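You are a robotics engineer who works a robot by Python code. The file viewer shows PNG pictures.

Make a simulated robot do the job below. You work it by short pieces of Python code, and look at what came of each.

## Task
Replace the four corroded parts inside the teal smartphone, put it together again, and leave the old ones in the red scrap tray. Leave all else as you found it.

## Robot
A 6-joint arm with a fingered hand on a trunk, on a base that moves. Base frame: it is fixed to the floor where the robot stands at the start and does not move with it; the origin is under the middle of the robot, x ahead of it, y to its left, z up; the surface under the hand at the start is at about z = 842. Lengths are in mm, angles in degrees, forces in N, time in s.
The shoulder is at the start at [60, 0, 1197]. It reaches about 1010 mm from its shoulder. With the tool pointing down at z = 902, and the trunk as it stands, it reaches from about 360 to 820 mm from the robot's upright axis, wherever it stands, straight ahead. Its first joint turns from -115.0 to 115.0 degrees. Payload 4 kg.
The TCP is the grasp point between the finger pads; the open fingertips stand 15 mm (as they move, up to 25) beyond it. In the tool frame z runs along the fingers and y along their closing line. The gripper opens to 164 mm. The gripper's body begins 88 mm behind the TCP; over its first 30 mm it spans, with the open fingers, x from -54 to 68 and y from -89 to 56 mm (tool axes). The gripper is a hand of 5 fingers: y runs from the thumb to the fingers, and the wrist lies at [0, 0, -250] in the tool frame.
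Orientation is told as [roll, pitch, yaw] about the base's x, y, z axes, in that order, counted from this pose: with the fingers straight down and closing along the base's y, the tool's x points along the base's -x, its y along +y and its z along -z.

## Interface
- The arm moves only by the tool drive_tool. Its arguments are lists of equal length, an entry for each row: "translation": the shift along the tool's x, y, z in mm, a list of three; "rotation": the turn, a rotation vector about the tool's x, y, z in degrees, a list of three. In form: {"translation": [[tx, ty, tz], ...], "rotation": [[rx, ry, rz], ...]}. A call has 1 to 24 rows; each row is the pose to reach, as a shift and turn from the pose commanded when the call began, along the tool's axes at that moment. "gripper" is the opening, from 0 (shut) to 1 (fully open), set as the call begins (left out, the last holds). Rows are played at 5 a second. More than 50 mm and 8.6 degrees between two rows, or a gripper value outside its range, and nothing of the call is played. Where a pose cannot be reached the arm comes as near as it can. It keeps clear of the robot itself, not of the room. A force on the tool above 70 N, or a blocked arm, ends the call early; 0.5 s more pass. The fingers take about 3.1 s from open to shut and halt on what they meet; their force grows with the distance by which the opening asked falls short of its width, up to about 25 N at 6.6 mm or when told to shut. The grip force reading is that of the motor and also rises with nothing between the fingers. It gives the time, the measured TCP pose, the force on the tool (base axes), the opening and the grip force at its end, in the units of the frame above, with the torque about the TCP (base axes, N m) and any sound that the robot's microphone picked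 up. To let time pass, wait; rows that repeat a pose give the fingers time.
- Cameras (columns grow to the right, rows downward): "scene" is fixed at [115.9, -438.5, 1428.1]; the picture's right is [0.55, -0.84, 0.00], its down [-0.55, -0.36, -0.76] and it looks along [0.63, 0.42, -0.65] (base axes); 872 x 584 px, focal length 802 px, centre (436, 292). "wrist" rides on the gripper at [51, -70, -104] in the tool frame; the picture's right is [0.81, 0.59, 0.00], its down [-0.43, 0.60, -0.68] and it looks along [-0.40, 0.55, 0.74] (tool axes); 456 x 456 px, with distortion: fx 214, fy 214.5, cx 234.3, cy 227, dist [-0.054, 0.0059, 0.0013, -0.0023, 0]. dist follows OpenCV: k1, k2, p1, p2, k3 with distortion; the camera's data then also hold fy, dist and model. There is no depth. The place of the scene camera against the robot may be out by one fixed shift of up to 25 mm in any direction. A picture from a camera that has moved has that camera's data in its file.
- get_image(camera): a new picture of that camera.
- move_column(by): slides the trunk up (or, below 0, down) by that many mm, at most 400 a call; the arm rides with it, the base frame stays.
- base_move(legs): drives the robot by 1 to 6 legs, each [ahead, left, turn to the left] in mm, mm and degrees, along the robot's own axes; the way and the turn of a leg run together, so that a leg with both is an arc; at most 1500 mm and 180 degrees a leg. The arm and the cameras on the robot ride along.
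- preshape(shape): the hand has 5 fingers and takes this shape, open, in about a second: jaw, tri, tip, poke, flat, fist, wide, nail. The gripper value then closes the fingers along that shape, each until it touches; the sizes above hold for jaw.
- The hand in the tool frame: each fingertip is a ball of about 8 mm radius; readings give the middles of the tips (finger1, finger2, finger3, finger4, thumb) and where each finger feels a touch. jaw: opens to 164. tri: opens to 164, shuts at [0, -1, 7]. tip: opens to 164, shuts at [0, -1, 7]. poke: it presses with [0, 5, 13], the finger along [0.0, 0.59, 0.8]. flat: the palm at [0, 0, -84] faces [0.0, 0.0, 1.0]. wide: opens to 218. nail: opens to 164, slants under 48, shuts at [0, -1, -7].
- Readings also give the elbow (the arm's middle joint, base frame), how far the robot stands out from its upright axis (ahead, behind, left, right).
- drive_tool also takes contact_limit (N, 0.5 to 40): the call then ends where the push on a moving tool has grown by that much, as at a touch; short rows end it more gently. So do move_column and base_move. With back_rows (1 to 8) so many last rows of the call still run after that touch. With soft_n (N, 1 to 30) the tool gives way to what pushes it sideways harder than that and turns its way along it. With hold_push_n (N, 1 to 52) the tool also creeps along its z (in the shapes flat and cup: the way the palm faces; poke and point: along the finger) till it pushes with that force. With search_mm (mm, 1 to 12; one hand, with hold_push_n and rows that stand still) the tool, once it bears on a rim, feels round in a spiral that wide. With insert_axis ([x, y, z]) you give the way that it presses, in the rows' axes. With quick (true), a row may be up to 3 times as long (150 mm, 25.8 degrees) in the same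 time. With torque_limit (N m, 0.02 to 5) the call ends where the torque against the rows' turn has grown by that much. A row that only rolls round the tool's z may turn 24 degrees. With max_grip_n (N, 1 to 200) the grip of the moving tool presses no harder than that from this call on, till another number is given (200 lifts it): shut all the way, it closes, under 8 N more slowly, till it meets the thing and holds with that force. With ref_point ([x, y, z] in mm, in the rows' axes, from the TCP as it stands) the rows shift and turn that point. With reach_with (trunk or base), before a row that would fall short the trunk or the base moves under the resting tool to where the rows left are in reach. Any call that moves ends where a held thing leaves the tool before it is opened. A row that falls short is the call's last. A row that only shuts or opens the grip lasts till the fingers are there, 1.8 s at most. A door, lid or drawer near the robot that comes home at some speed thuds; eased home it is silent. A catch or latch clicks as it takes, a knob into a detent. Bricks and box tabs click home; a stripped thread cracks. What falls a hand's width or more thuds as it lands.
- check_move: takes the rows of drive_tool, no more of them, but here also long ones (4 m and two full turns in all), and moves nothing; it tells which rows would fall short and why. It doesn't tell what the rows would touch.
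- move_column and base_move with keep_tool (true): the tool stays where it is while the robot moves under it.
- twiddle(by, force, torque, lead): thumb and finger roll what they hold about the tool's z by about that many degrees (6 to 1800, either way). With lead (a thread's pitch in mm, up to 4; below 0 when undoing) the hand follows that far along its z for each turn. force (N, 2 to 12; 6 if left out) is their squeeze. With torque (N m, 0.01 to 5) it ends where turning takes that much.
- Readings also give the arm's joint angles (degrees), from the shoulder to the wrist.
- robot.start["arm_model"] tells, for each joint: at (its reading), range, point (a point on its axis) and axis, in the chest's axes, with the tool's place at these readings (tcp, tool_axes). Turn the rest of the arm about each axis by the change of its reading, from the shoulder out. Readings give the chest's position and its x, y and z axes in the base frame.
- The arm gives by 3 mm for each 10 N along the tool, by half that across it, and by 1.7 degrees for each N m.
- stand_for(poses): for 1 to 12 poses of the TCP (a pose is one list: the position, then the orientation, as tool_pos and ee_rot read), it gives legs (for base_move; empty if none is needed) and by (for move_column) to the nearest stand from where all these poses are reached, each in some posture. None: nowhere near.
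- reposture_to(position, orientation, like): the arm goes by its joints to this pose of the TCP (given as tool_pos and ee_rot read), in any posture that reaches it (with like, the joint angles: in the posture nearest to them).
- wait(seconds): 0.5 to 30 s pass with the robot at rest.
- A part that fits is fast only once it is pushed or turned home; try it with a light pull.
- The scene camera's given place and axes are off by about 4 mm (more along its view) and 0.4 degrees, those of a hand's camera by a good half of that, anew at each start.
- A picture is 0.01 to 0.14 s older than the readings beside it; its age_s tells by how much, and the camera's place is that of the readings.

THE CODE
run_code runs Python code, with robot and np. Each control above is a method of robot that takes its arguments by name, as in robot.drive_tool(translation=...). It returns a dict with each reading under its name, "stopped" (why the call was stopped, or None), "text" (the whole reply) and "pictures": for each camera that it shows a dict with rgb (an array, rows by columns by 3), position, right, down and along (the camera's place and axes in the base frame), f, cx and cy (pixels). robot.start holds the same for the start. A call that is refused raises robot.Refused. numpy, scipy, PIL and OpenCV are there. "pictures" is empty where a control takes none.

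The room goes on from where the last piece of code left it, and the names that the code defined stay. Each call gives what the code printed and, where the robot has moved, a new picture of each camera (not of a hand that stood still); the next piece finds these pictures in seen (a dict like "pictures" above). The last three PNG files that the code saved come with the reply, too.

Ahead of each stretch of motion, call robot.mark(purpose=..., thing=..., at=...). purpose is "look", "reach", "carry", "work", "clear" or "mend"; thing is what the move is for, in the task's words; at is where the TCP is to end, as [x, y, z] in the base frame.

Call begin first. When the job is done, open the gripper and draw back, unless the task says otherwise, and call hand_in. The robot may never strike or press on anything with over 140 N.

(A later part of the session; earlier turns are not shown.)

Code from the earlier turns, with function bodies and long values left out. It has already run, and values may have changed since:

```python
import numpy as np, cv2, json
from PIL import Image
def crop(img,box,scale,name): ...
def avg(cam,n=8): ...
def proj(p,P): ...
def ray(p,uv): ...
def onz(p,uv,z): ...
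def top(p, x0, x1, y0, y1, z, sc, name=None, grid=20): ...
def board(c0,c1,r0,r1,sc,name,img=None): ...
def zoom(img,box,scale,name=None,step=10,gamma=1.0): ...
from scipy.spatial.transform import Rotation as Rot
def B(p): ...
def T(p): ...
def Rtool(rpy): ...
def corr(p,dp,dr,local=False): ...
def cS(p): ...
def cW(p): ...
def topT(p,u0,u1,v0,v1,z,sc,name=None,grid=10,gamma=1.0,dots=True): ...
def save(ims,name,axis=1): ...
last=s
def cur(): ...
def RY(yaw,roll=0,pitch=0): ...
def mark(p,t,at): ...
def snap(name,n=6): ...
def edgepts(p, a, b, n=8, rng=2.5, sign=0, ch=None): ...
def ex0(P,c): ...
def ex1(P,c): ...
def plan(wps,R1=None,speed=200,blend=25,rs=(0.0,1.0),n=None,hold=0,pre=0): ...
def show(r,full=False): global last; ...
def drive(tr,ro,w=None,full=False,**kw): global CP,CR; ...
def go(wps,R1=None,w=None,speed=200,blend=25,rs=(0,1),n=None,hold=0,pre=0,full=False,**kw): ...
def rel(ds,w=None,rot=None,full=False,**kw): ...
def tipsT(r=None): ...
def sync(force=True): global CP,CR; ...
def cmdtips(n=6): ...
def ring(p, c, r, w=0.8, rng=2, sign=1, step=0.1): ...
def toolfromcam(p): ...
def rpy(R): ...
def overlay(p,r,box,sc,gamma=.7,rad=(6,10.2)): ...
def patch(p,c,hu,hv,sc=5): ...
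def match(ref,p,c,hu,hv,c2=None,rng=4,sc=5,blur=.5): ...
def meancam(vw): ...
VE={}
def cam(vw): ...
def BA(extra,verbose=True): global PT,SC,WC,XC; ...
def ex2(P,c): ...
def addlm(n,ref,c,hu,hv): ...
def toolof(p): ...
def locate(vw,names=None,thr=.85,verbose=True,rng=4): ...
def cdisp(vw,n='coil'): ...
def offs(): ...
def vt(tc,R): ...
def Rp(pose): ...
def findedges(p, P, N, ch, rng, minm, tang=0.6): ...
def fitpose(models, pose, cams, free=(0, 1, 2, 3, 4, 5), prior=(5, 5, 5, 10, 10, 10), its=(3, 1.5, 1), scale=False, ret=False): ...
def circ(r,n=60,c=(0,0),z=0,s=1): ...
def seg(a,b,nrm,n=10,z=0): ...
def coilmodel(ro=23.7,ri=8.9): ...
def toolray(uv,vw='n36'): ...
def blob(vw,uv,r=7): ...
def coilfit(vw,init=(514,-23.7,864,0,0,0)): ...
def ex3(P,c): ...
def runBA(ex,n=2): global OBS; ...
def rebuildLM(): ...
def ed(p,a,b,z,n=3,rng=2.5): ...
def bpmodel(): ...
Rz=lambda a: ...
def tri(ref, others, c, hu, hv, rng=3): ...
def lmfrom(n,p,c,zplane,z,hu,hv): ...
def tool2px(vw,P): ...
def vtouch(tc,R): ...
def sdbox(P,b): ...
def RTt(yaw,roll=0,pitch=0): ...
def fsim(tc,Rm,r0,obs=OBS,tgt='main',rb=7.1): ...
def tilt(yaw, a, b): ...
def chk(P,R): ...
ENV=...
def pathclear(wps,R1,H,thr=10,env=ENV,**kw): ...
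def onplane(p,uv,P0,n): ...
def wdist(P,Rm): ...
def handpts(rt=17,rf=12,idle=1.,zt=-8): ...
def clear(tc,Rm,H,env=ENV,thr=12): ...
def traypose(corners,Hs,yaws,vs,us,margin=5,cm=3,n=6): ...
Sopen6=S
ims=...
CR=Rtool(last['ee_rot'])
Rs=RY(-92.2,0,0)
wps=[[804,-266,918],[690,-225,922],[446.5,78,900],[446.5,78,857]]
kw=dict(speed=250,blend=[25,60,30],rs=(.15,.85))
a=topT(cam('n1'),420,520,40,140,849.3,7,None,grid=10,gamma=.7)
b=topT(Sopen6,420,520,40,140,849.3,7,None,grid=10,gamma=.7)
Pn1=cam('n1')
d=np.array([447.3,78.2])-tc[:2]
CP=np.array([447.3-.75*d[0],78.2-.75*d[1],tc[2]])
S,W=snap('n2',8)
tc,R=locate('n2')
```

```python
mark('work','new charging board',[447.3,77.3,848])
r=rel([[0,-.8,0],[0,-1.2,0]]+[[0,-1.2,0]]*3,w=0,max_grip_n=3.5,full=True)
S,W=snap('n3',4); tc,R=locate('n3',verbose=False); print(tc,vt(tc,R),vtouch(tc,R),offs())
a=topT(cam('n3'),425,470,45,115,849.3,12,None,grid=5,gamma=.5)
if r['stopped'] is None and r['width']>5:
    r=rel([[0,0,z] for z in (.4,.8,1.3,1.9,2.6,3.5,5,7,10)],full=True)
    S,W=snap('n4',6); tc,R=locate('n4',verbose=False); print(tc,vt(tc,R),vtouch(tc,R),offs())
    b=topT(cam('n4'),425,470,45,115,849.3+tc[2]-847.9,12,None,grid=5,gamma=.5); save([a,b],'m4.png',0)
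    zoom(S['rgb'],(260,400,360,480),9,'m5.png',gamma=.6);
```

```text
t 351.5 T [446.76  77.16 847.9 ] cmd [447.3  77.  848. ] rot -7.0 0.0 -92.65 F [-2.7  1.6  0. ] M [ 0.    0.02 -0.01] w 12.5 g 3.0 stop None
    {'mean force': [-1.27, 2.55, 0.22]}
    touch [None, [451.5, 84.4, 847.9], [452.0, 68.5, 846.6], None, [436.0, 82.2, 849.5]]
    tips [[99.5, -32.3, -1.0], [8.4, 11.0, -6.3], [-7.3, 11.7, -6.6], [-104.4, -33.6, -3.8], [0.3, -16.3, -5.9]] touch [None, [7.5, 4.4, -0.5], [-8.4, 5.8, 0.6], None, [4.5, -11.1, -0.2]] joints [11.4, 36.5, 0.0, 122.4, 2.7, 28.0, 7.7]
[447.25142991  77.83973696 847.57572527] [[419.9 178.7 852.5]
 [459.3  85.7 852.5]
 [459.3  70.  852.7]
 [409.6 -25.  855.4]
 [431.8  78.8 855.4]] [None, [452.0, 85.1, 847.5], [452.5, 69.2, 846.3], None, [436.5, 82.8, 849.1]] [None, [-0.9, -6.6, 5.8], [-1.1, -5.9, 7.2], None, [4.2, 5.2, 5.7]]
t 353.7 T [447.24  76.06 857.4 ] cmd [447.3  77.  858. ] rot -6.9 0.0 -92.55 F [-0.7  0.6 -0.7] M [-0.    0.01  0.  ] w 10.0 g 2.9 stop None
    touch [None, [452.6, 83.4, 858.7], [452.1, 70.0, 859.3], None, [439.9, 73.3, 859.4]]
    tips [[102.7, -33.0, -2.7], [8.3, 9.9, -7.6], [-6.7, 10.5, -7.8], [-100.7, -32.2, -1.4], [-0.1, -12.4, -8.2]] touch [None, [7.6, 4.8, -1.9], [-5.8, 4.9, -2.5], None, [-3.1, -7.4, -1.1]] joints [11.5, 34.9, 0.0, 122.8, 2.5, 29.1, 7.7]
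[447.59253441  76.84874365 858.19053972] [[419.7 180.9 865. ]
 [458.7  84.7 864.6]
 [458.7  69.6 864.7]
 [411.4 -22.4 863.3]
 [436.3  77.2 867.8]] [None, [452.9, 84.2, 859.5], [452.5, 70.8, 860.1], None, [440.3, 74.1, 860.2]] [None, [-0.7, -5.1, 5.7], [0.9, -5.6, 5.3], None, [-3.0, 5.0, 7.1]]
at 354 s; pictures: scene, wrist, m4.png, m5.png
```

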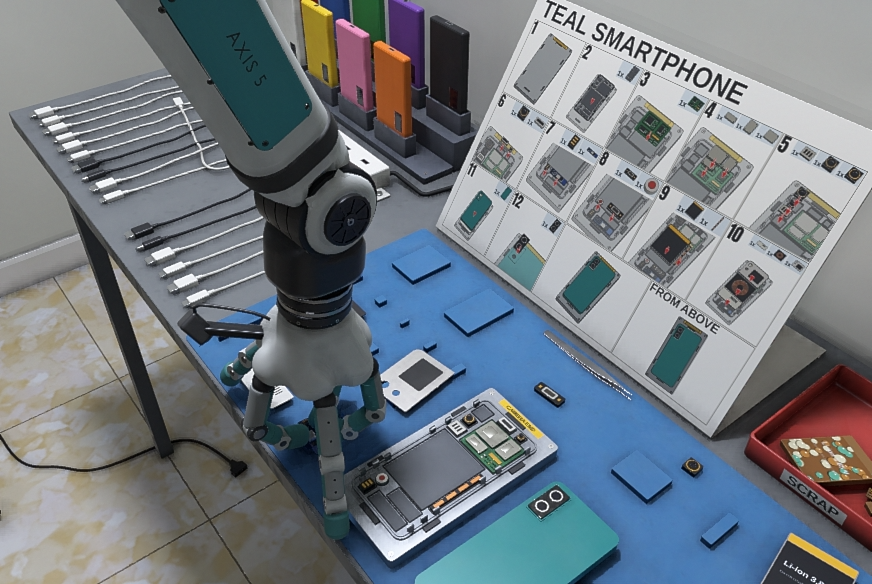

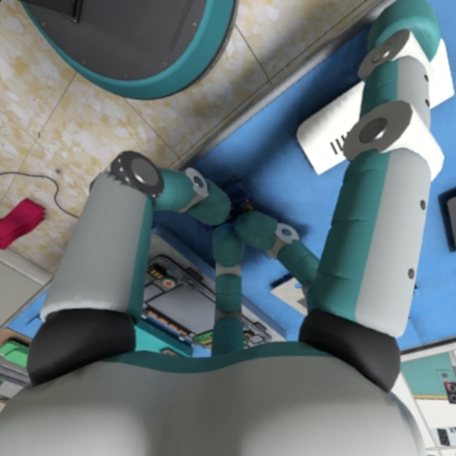

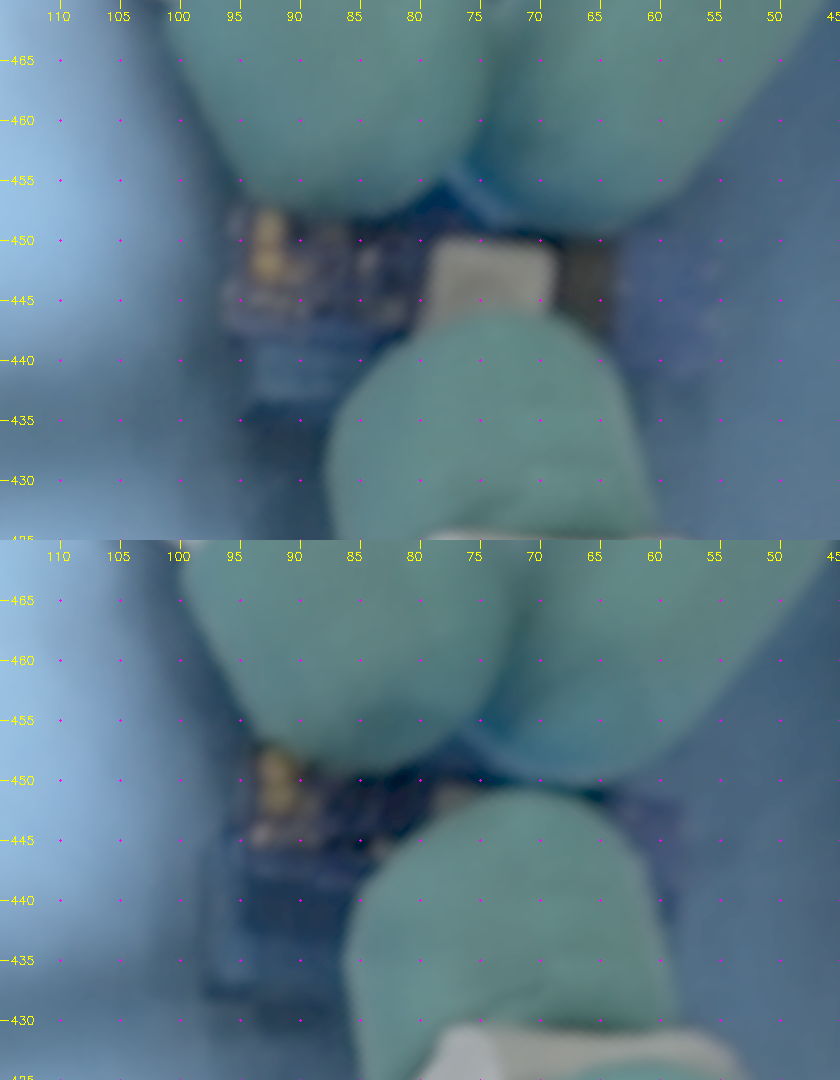

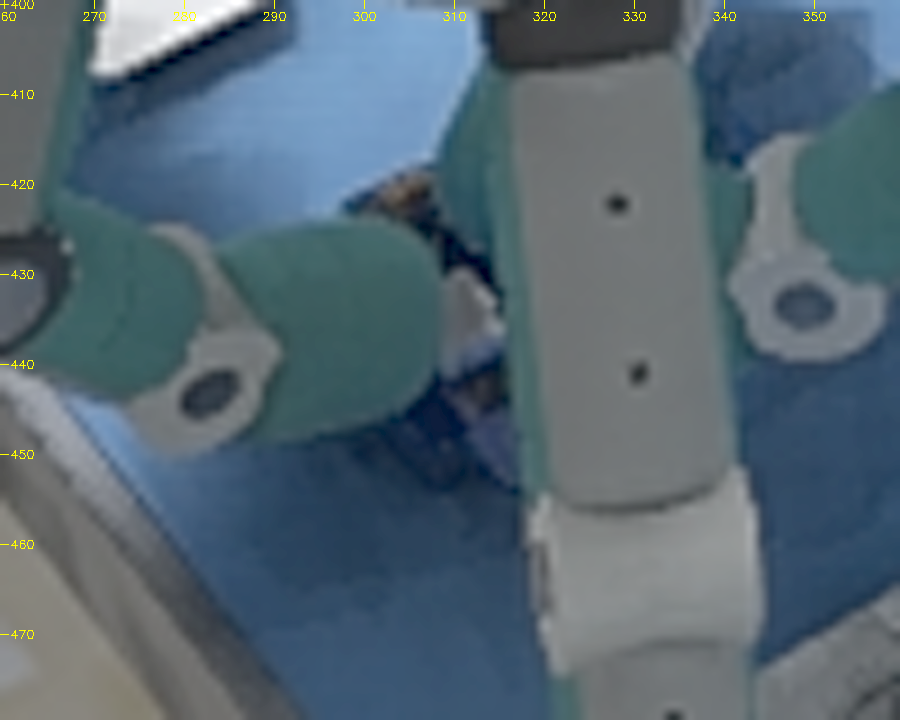

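```python
mark('carry','new charging board',[457.5,-31.5,858])
r=go([[448,74,880],[457.5,-31.5,880],[457.5,-31.5,865]],RY(*tilt(-87.5,7,0)),speed=90,blend=12,rs=(.15,.85),hold=1,full=True)
S,W=snap('n5',10); tc,R=locate('n5'); print(vt(tc,R),vtouch(tc,R))
zb=tc[2]+1.2
a=topT(cam('n5'),435,480,-65,5,zb,12,None,grid=5,gamma=.5); b=topT(S,435,480,-65,5,zb,12,None,grid=5,gamma=.5); save([a,b],'m4.png',0)
```

```text
t 356.2 T [457.19 -31.44 865.1 ] cmd [457.5 -31.5 865. ] rot -7.0 -0.1 -87.55 F [-0.   0.7 -0.7] M [-0.02  0.   -0.02] w 9.6 g 3.5 stop None
    touch [None, [462.3, -24.4, 866.2], [461.3, -38.3, 866.7], None, [450.5, -35.1, 866.7]]
    tips [[101.4, -33.4, -1.5], [8.7, 9.4, -6.8], [-6.7, 10.5, -7.8], [-102.0, -33.1, -2.4], [-0.1, -12.4, -8.2]] touch [None, [6.8, 5.2, -1.8], [-7.0, 3.6, -2.0], None, [-3.4, -7.0, -0.7]] joints [25.6, 34.5, 0.0, 121.4, -2.4, 30.9, -7.0]
n5 tool [457.8  -32.23 865.07] [ -6.99  -0.17 -87.49] corr [ 1.54 -0.59 -0.59  0.02 -0.    0.09] [('vib', 0.86, [-0.3, 0.0]), ('conn', 0.86, [-0.4, -1.2]), ('clampL2', 0.93, [0.7, 1.7]), ('scrNL', 0.87, [0.0, 1.4]), ('flex1', 0.91, [-0.2, -0.5]), ('vibB', 0.91, [-0.0, 0.0]), ('connB', 0.94, [-0.1, -0.2]), ('scrNLB', 0.93, [0.4, -0.3]), ('postL1', 0.95, [-0.4, 0.4]), ('clampNB', 0.89, [0.4, 0.4]), ('seatB', 0.97, [0.2, -0.3])]
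[[ 420.4   67.6  870.3]
 [ 467.6  -23.1  870.7]
 [ 469.5  -38.4  871.6]
 [ 429.7 -135.5  871.8]
 [ 446.5  -32.8  874.7]] [None, [462.9, -25.2, 866.2], [461.9, -39.0, 866.6], None, [451.1, -35.9, 866.6]]
at 356 s; pictures: scene, wrist, m4.png
```

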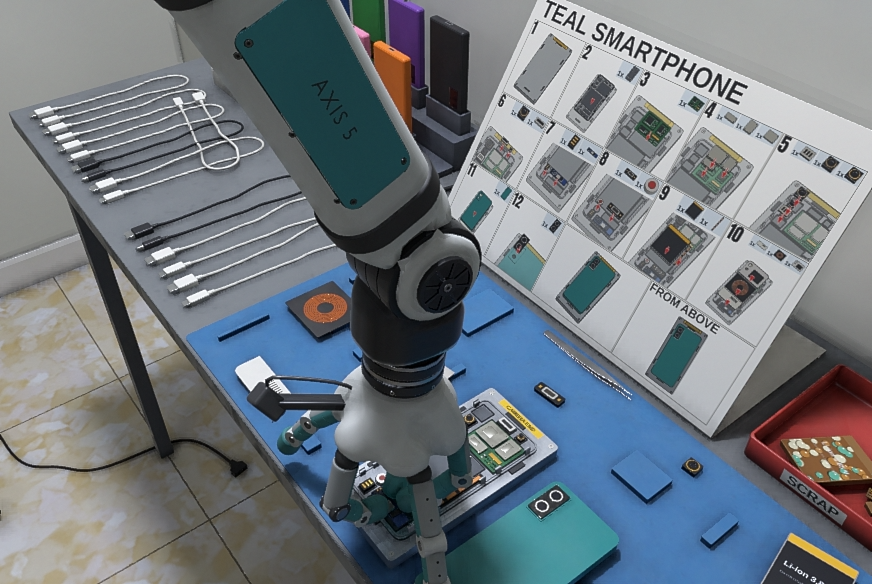

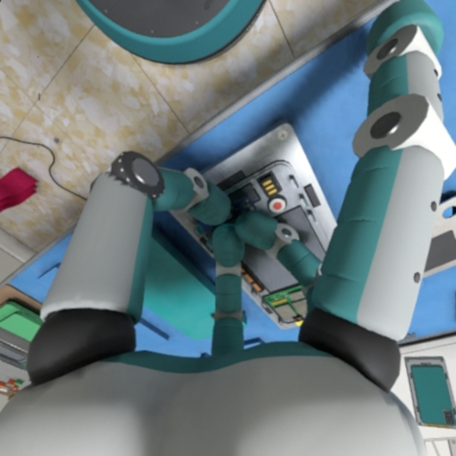

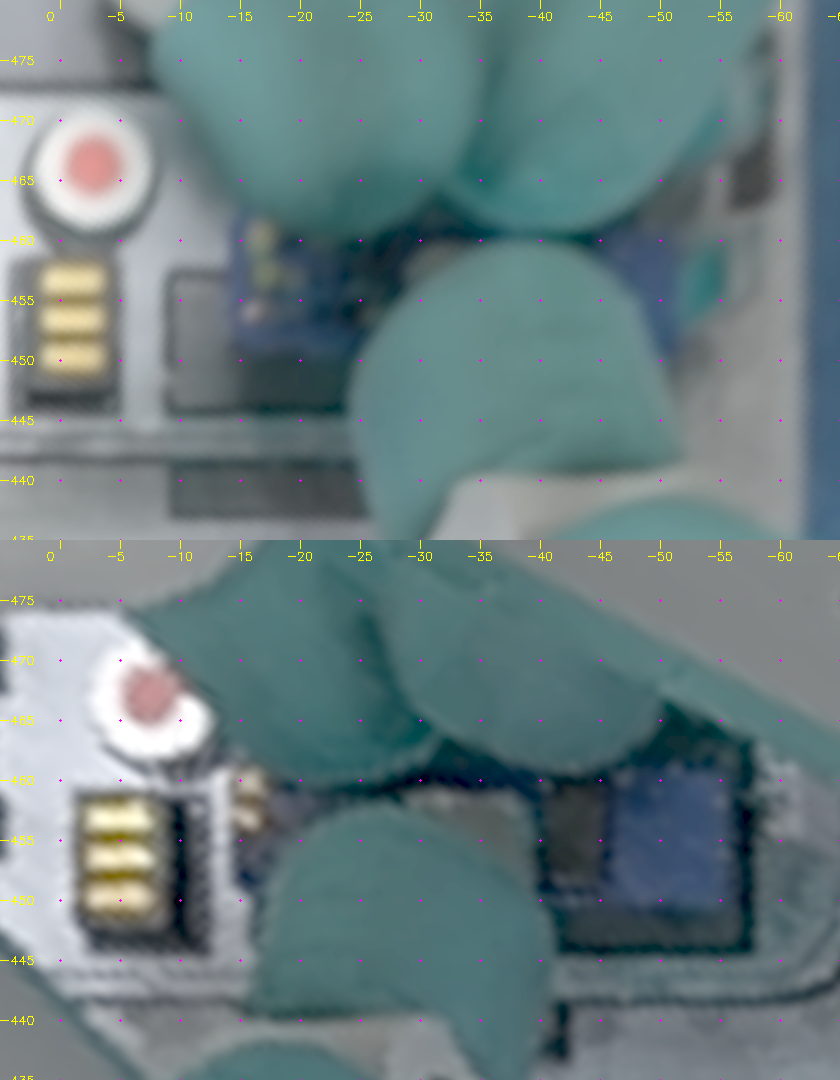

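```python
def toT(R): return np.stack([T(c) for c in R.T],1)
def toB(Rm): return np.stack([B(c) for c in Rm.T],1)
Rb=Rot.from_euler('xz',[4.5,-.7],degrees=True).as_matrix(); cb=np.array([456.4,-33.8,864.8])
dR=Rot.from_euler('y',-3.5,degrees=True).as_matrix()@Rb.T
tgt=np.array([455.05,-31.7,861.3])+dR@(tc-cb); print(tgt,tgt-tc)
r=go([CP+(tgt-tc)],toB(dR@toT(CR)),speed=12,hold=1,full=True)
S,W=snap('n6',10); tc,R=locate('n6'); print(vt(tc,R),vtouch(tc,R))
zb=861.3
a=topT(cam('n6'),435,480,-65,5,zb,12,None,grid=5,gamma=.5); b=topT(S,435,480,-65,5,zb,12,None,grid=5,gamma=.5); save([a,b],'m4.png',0)
```

```text
[456.42014039 -30.09450124 861.53126786] [-1.38087269  2.13349658 -3.54143581]
t 356.9 T [455.5 -29.9 861. ] cmd [456.12 -29.37 861.46] rot -4.1 -4.7 -86.95 F [ 0.4  0.7 -0.2] M [ 0.    0.02 -0.01] w 9.6 g 3.5 stop None
    touch [None, [460.1, -22.7, 862.3], [460.1, -36.3, 861.5], None, [448.1, -34.4, 862.9]]
    tips [[101.4, -33.4, -1.5], [8.7, 9.4, -6.8], [-6.7, 10.5, -7.8], [-102.0, -33.1, -2.4], [-0.1, -12.4, -8.2]] touch [None, [6.8, 4.8, -2.2], [-6.7, 4.2, -0.3], None, [-4.2, -7.7, -1.0]] joints [22.9, 33.6, 0.0, 124.4, -11.8, 25.9, 4.1]
n6 tool [455.87 -29.76 861.58] [ -4.05  -4.63 -87.06] corr [0.73 0.11 0.21 0.04 0.01 0.13] [('clampL2', 0.91, [0.7, 1.8]), ('flex1', 0.97, [-0.1, -0.8]), ('connB', 0.89, [-0.0, -0.7]), ('scrNLB', 0.99, [0.2, -0.1]), ('postL1', 0.86, [-1.0, 1.1])]
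[[ 417.5   69.8  857.2]
 [ 465.2  -20.1  867. ]
 [ 467.2  -35.3  869.1]
 [ 428.3 -132.6  874.5]
 [ 444.1  -29.7  870.6]] [None, [460.4, -22.6, 862.9], [460.4, -36.2, 862.1], None, [448.5, -34.2, 863.5]]
at 357 s; pictures: scene, wrist, m4.png
```

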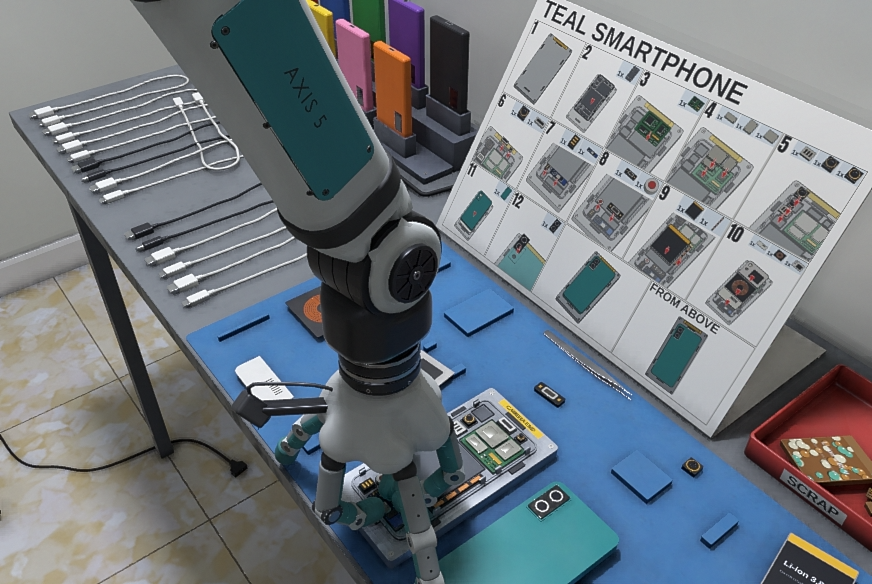

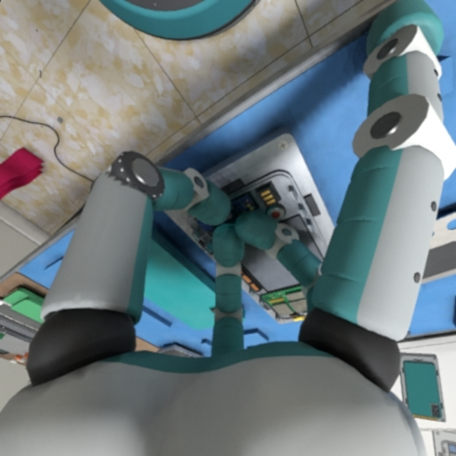

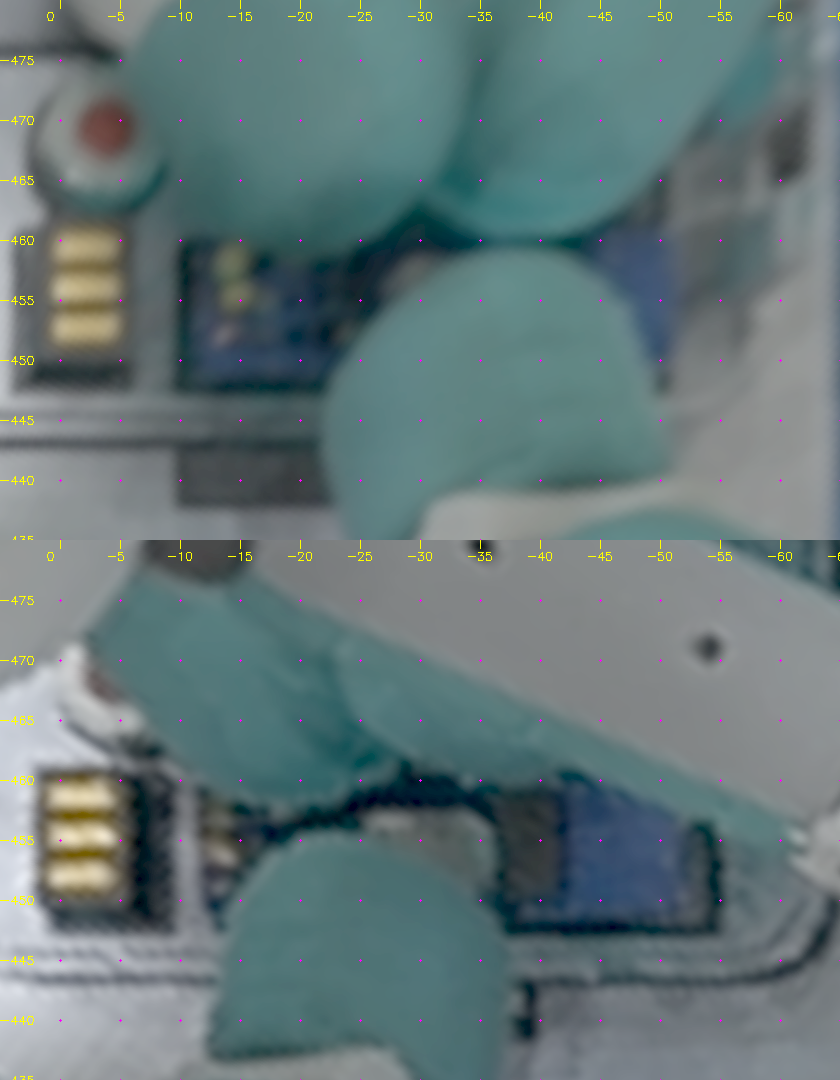

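```python
r=rel([[.3,-.2,-.7],[.5,-.3,-1.4],[.5,-.3,-2],[.5,-.3,-2.6],[.5,-.3,-3.2],[.5,-.3,-3.8],[.5,-.3,-4.4]],contact_limit=3,full=True)
S,W=snap('n7',10); tc,R=locate('n7'); print(vt(tc,R),vtouch(tc,R))
zb=858.6
a=topT(cam('n7'),435,480,-65,5,zb,12,None,grid=5,gamma=.5); b=topT(S,435,480,-65,5,zb,12,None,grid=5,gamma=.5); save([a,b],'m4.png',0)
```

```text
t 358.5 T [456.08 -31.29 860.5 ] cmd [456.32 -31.43 860.17] rot -4.1 -4.7 -86.95 F [-1.6  0.9  1.1] M [ 0.03 -0.02  0.02] w 10.0 g 3.6 stop stopped in row 6: the force on the tool changed by as much as was asked; the commanded pose now lies on the row's line, as far along as the tool got
    {'stopped in row 6': "the force on the tool changed by as much as was asked; the commanded pose now lies on the row's line, as far along as the tool got"}
    touch [None, [461.8, -21.4, 859.9], [459.0, -40.8, 862.0], None, [449.1, -34.1, 862.3]]
    tips [[99.0, -32.7, -0.7], [7.6, 8.8, -7.8], [-7.8, 9.5, -7.9], [-99.4, -33.4, -1.0], [-0.1, -12.4, -8.2]] touch [None, [9.6, 6.2, -0.6], [-9.7, 2.4, -0.9], None, [-2.6, -7.2, -1.1]] joints [23.1, 34.0, 0.0, 124.0, -11.7, 26.0, 3.8]
n7 tool [457.35 -30.8  860.41] [ -4.03  -4.54 -87.09] corr [ 1.19 -0.37  0.1   0.03  0.01  0.08] [('clampL2', 0.92, [0.6, 1.9]), ('flex1', 0.96, [-0.2, -0.7]), ('connB', 0.9, [-0.1, -0.4]), ('scrNLB', 0.96, [0.1, 0.1]), ('postL1', 0.87, [-1.0, 1.4]), ('seatB', 0.86, [0.3, -0.3])]
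[[ 419.8   66.3  855.6]
 [ 466.2  -22.2  867. ]
 [ 467.7  -37.5  868.2]
 [ 429.2 -131.2  871.6]
 [ 445.5  -30.8  869.4]] [None, [463.1, -20.9, 859.8], [460.3, -40.3, 861.9], None, [450.4, -33.6, 862.2]]
at 359 s; pictures: scene, wrist, m4.png
```

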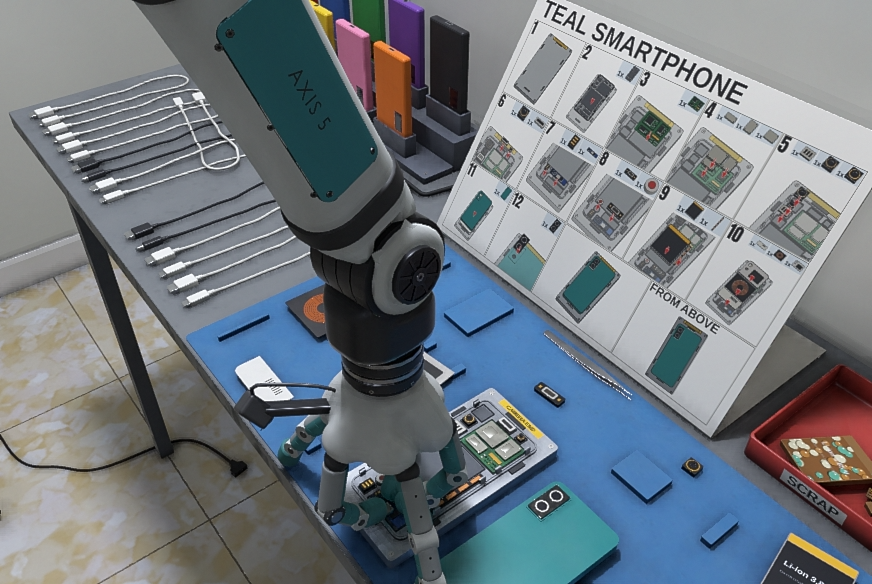

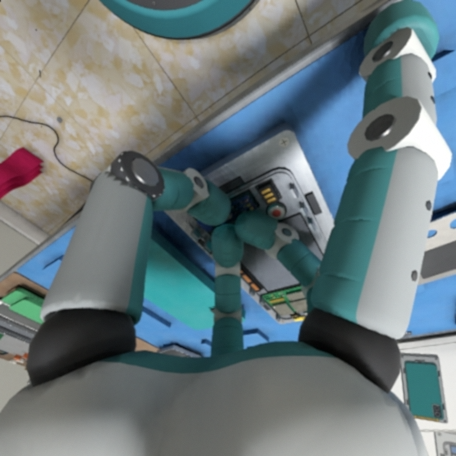

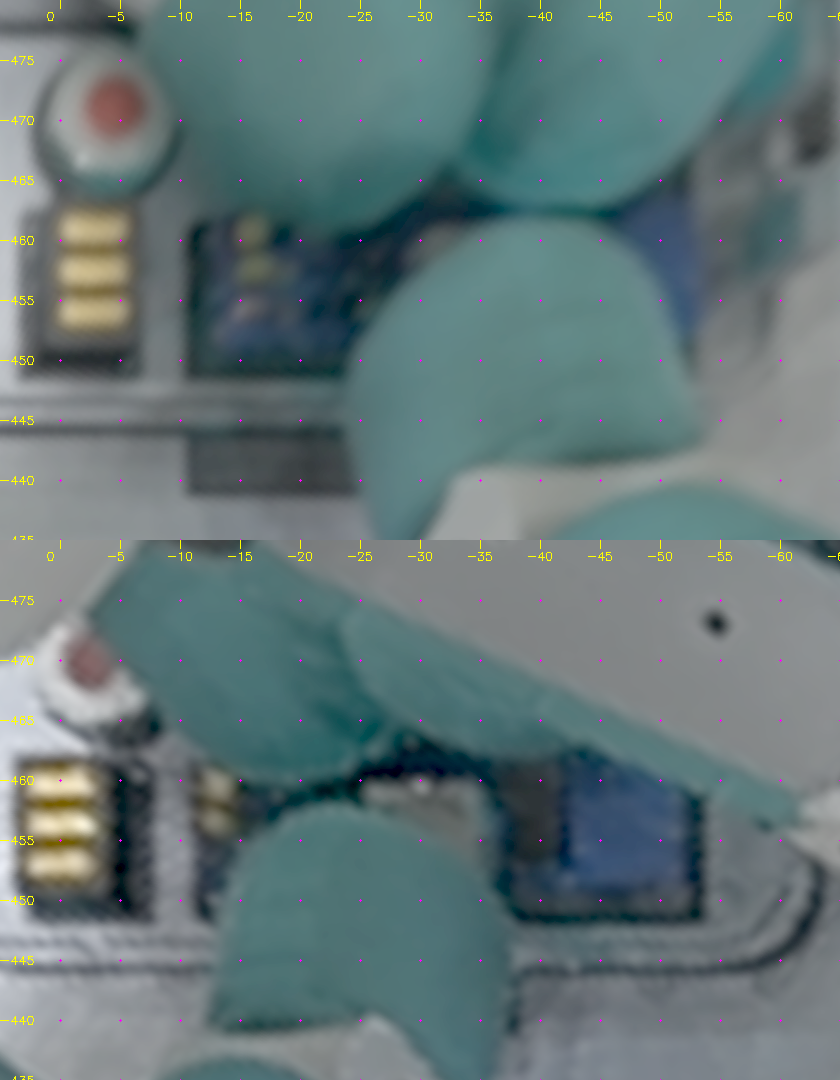

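```python
r=rel([[-.4,.3,-.2],[-.7,.5,-.4],[-.7,.5,-.4]])
mark('clear','new charging board',[456.5,-30.3,860])
r=rel([[0,0,0]]*4,w=17,max_grip_n=3.5,full=True)
S,W=snap('n8',10); tc,R=locate('n8'); print(vt(tc,R),vtouch(tc,R))
zb=858.6
a=topT(cam('n8'),435,480,-65,5,zb,12,None,grid=5,gamma=.5); b=topT(S,435,480,-65,5,zb,12,None,grid=5,gamma=.5); save([a,b],'m4.png',0)
```

```text
t 359.6 T [457.2  -29.63 859.5 ] cmd [455.62 -30.93 859.77] rot -4.1 -4.7 -86.95 F [-1.  -0.5  1.3] M [ 0.02 -0.03 -0.05] w 10.2 g 2.8 stop None
    touch [None, [462.1, -20.1, 858.9], [461.4, -38.5, 860.7], None, [450.5, -33.1, 862.4]]
t 361.1 T [457.17 -29.54 859.4 ] cmd [455.62 -30.93 859.77] rot -4.1 -4.7 -86.95 F [-0.8 -0.4  3.1] M [ 0.03 -0.02 -0.01] w 16.8 g 0.1 stop None
    {'mean force': [-0.47, -0.33, 1.29]}
    touch [None, [469.7, -19.1, 858.3], None, None, None]
    tips [[102.1, -33.1, -3.2], [9.4, 12.2, -8.2], [-10.1, 12.6, -8.6], [-100.8, -32.9, -1.4], [0.0, -15.0, -7.8]] touch [None, [9.8, 13.1, -0.6], None, None, None] joints [22.9, 34.0, 0.0, 124.0, -11.7, 25.9, 4.0]
n8 tool [457.41 -29.82 860.22] [ -4.12  -4.61 -87.05] corr [ 0.74 -0.96  0.44  0.01 -0.01  0.1 ] [('clampL2', 0.91, [0.7, 2.0]), ('flex1', 0.96, [-0.2, -0.7]), ('connB', 0.88, [0.1, -0.6]), ('scrNLB', 0.96, [0.1, -0.0]), ('postL1', 0.86, [-1.0, 1.3])]
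[[ 419.4   70.6  857.6]
 [ 469.6  -19.2  866.7]
 [ 471.1  -38.6  868.7]
 [ 429.9 -131.5  872.1]
 [ 443.   -29.9  869.1]] [None, [470.0, -19.4, 859.1], None, None, None]
at 361 s; pictures: scene, wrist, m4.png
```

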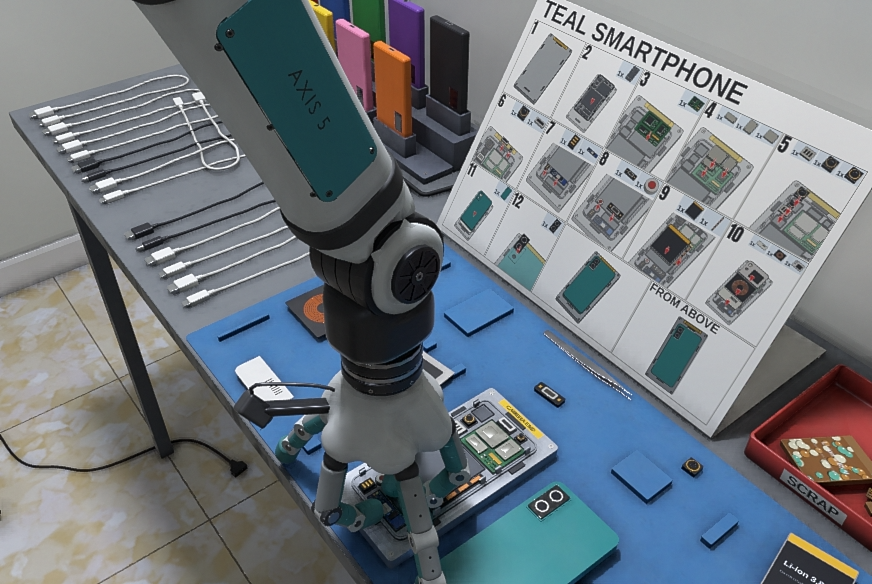

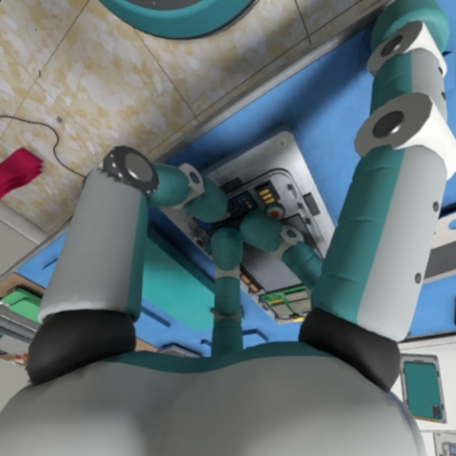

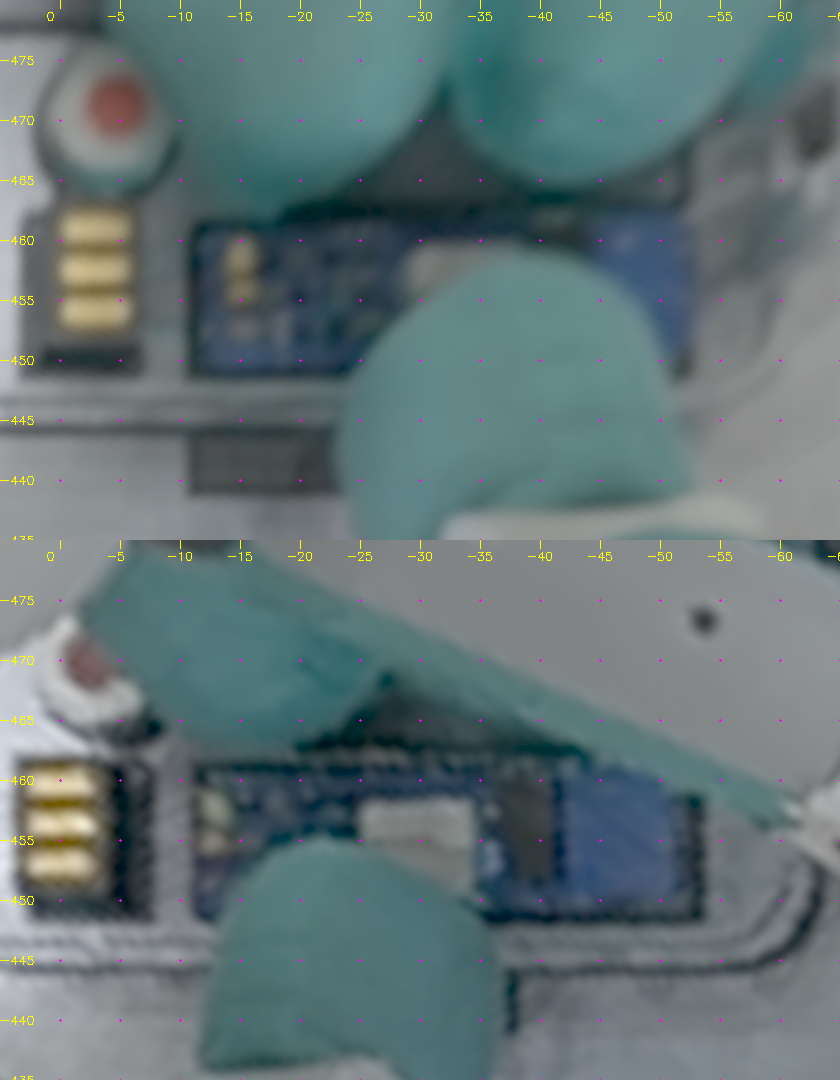

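```python
mark('work','new charging board',[468.3,-31.5,861])
CP=np.array([456.8,-30.2,860.0])
r=go([[457.5,-30.4,866.5],[468.3,-31.3,866.5],[468.3,-31.3,864.3]],RY(-88,0,0),speed=35,blend=3,rs=(.1,.9),max_grip_n=200)
r=rel([[0,0,z] for z in(-.8,-1.6,-2.4,-3.2,-4,-4.8,-5.6,-6.4)],contact_limit=8,full=True)
S,W=snap('n9',10); tc,R=locate('n9',verbose=False); print(tc,vt(tc,R),vtouch(tc,R))
```

```text
t 362.2 T [469.02 -32.34 864.3 ] cmd [468.3 -31.3 864.3] rot -0.2 -0.1 -87.95 F [ 1.2 -0.7  0. ] M [-0.    0.01 -0.04] w 17.5 g 0.1 stop None
t 364.2 T [467.5  -31.91 860.1 ] cmd [468.3 -31.3 857.9] rot -0.3 -0.2 -88.05 F [-1.4  0.3  7.5] M [0.   0.12 0.  ] w 18.1 g 0.0 stop None
    {'heard': 'snap'}
    touch [None, None, None, None, [451.7, -32.5, 860.8]]
    tips [[110.1, -34.8, -8.1], [10.0, 14.0, -8.2], [-9.4, 12.8, -7.6], [-111.5, -36.1, -9.4], [-0.1, -15.0, -9.3]] touch [None, None, None, None, [-0.1, -15.8, -0.6]] joints [26.1, 33.7, 0.0, 124.5, -0.2, 22.2, -8.9]
[467.24885324 -31.17773328 860.90634372] [[ 428.6   77.6  869.2]
 [ 480.9  -20.7  869. ]
 [ 480.4  -40.1  868.4]
 [ 435.2 -143.9  870.4]
 [ 452.3  -31.8  870.3]] [None, None, None, None, [451.5, -31.8, 861.6]]
at 364 s; pictures: scene, wrist
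```

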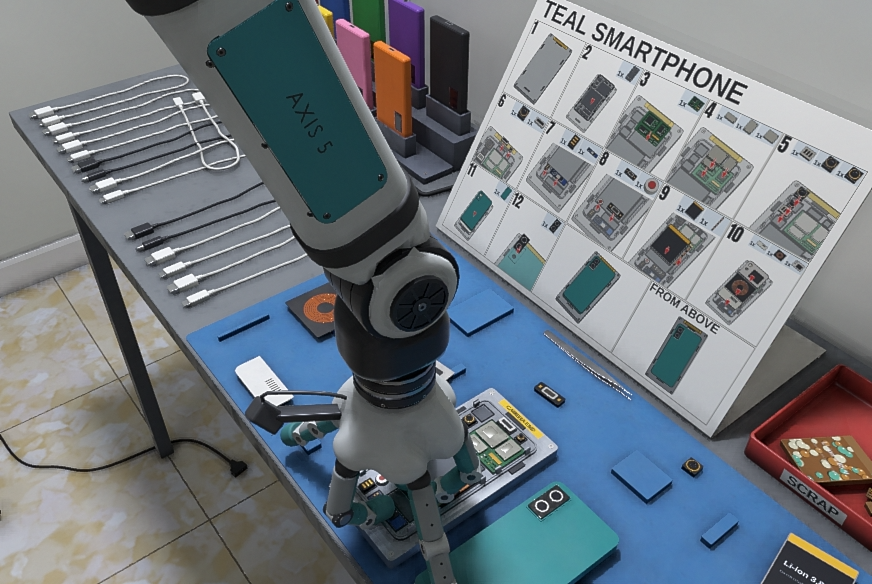

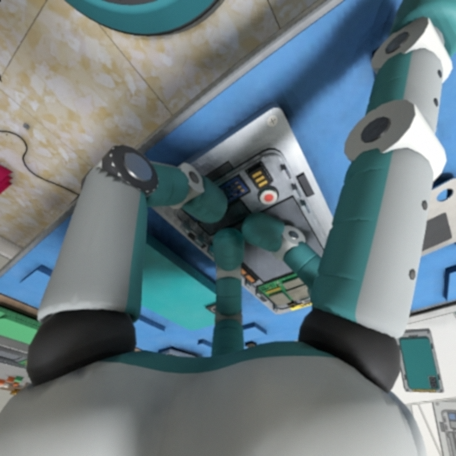

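```python
import inspect
print(ENV)
S,W=snap('c7a')
Image.fromarray(S['rgb']).save('n1.png')
Image.fromarray(cv2.resize(W['rgb'],None,fx=2,fy=2,interpolation=cv2.INTER_CUBIC)).save('n2.png')
topT(S,400,780,-340,280,846,1.6,'n3.png',grid=50)
print({k:v for k,v in last.items() if k not in('pictures','text')})
```

```text
{'mat': (415, 729, -330, 279, 842.3), 'table': (405, 910, -600, 600, 840.3), 'wN': (752, 755, -310, -173, 869), 'wL': (752, 900, -176, -173, 869), 'wR': (752, 900, -310, -307, 869), 'wF': (897, 900, -310, -173, 869), 'spcam': (694, 709, -162, -147, 847.2), 'spbat': (640, 722, -318, -248, 853.5), 'Bp': (641, 675, -154, -112, 848.3), 'pl': (648, 686, -215, -205, 848.3), 'cover': (433, 589, -171, -95, 858.5), 'jig': (429, 619, -71, 23, 857.5), 'phone': (445, 602, -61, 13.5, 865.5), 'wall': (912, 1000, -900, 600, 900), 'dark': (740, 900, -520, -378, 875)}
{'stopped': None, 'time': 364.2, 'tool_pos': [431.8, -182.0, 860.1], 'ee_rot': [-0.3, -0.2, -107.0], 'force': [-1.2, 0.7, 7.5], 'moment': [0.04, 0.11, 0.0], 'width': 18.1, 'grasp_force': 0.0, 'shape': 'nail', 'fingertips': [[110.1, -34.8, -8.1], [10.0, 14.0, -8.2], [-9.4, 12.8, -7.6], [-111.5, -36.1, -9.4], [-0.1, -15.0, -9.3]], 'touch': [None, None, None, None, [-0.1, -15.8, -0.6]], 'joint angles': [26.1, 33.7, 0.0, 124.5, -0.2, 22.2, -8.9], 'elbow': [264.3, -99.2, 1470.0], "joints allow a turn about the tool's z of": [180.0, -160.0], 'trunk travel left (down, up)': [-727.0, 263.0], 'robot x, y, heading': [0.2, -0.7, -0.2], 'stands out': [503.0, 308.0, 308.0, 308.0], 'chest position': [0.9, -0.7, 1198.6], 'chest axes': [[1.0, 0.0001, -0.0008], [-0.0001, 1.0, -0.0004], [0.0008, 0.0004, 1.0]], 'heard': 'snap'}
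at 364 s; pictures: n1.png, n2.png, n3.png
```

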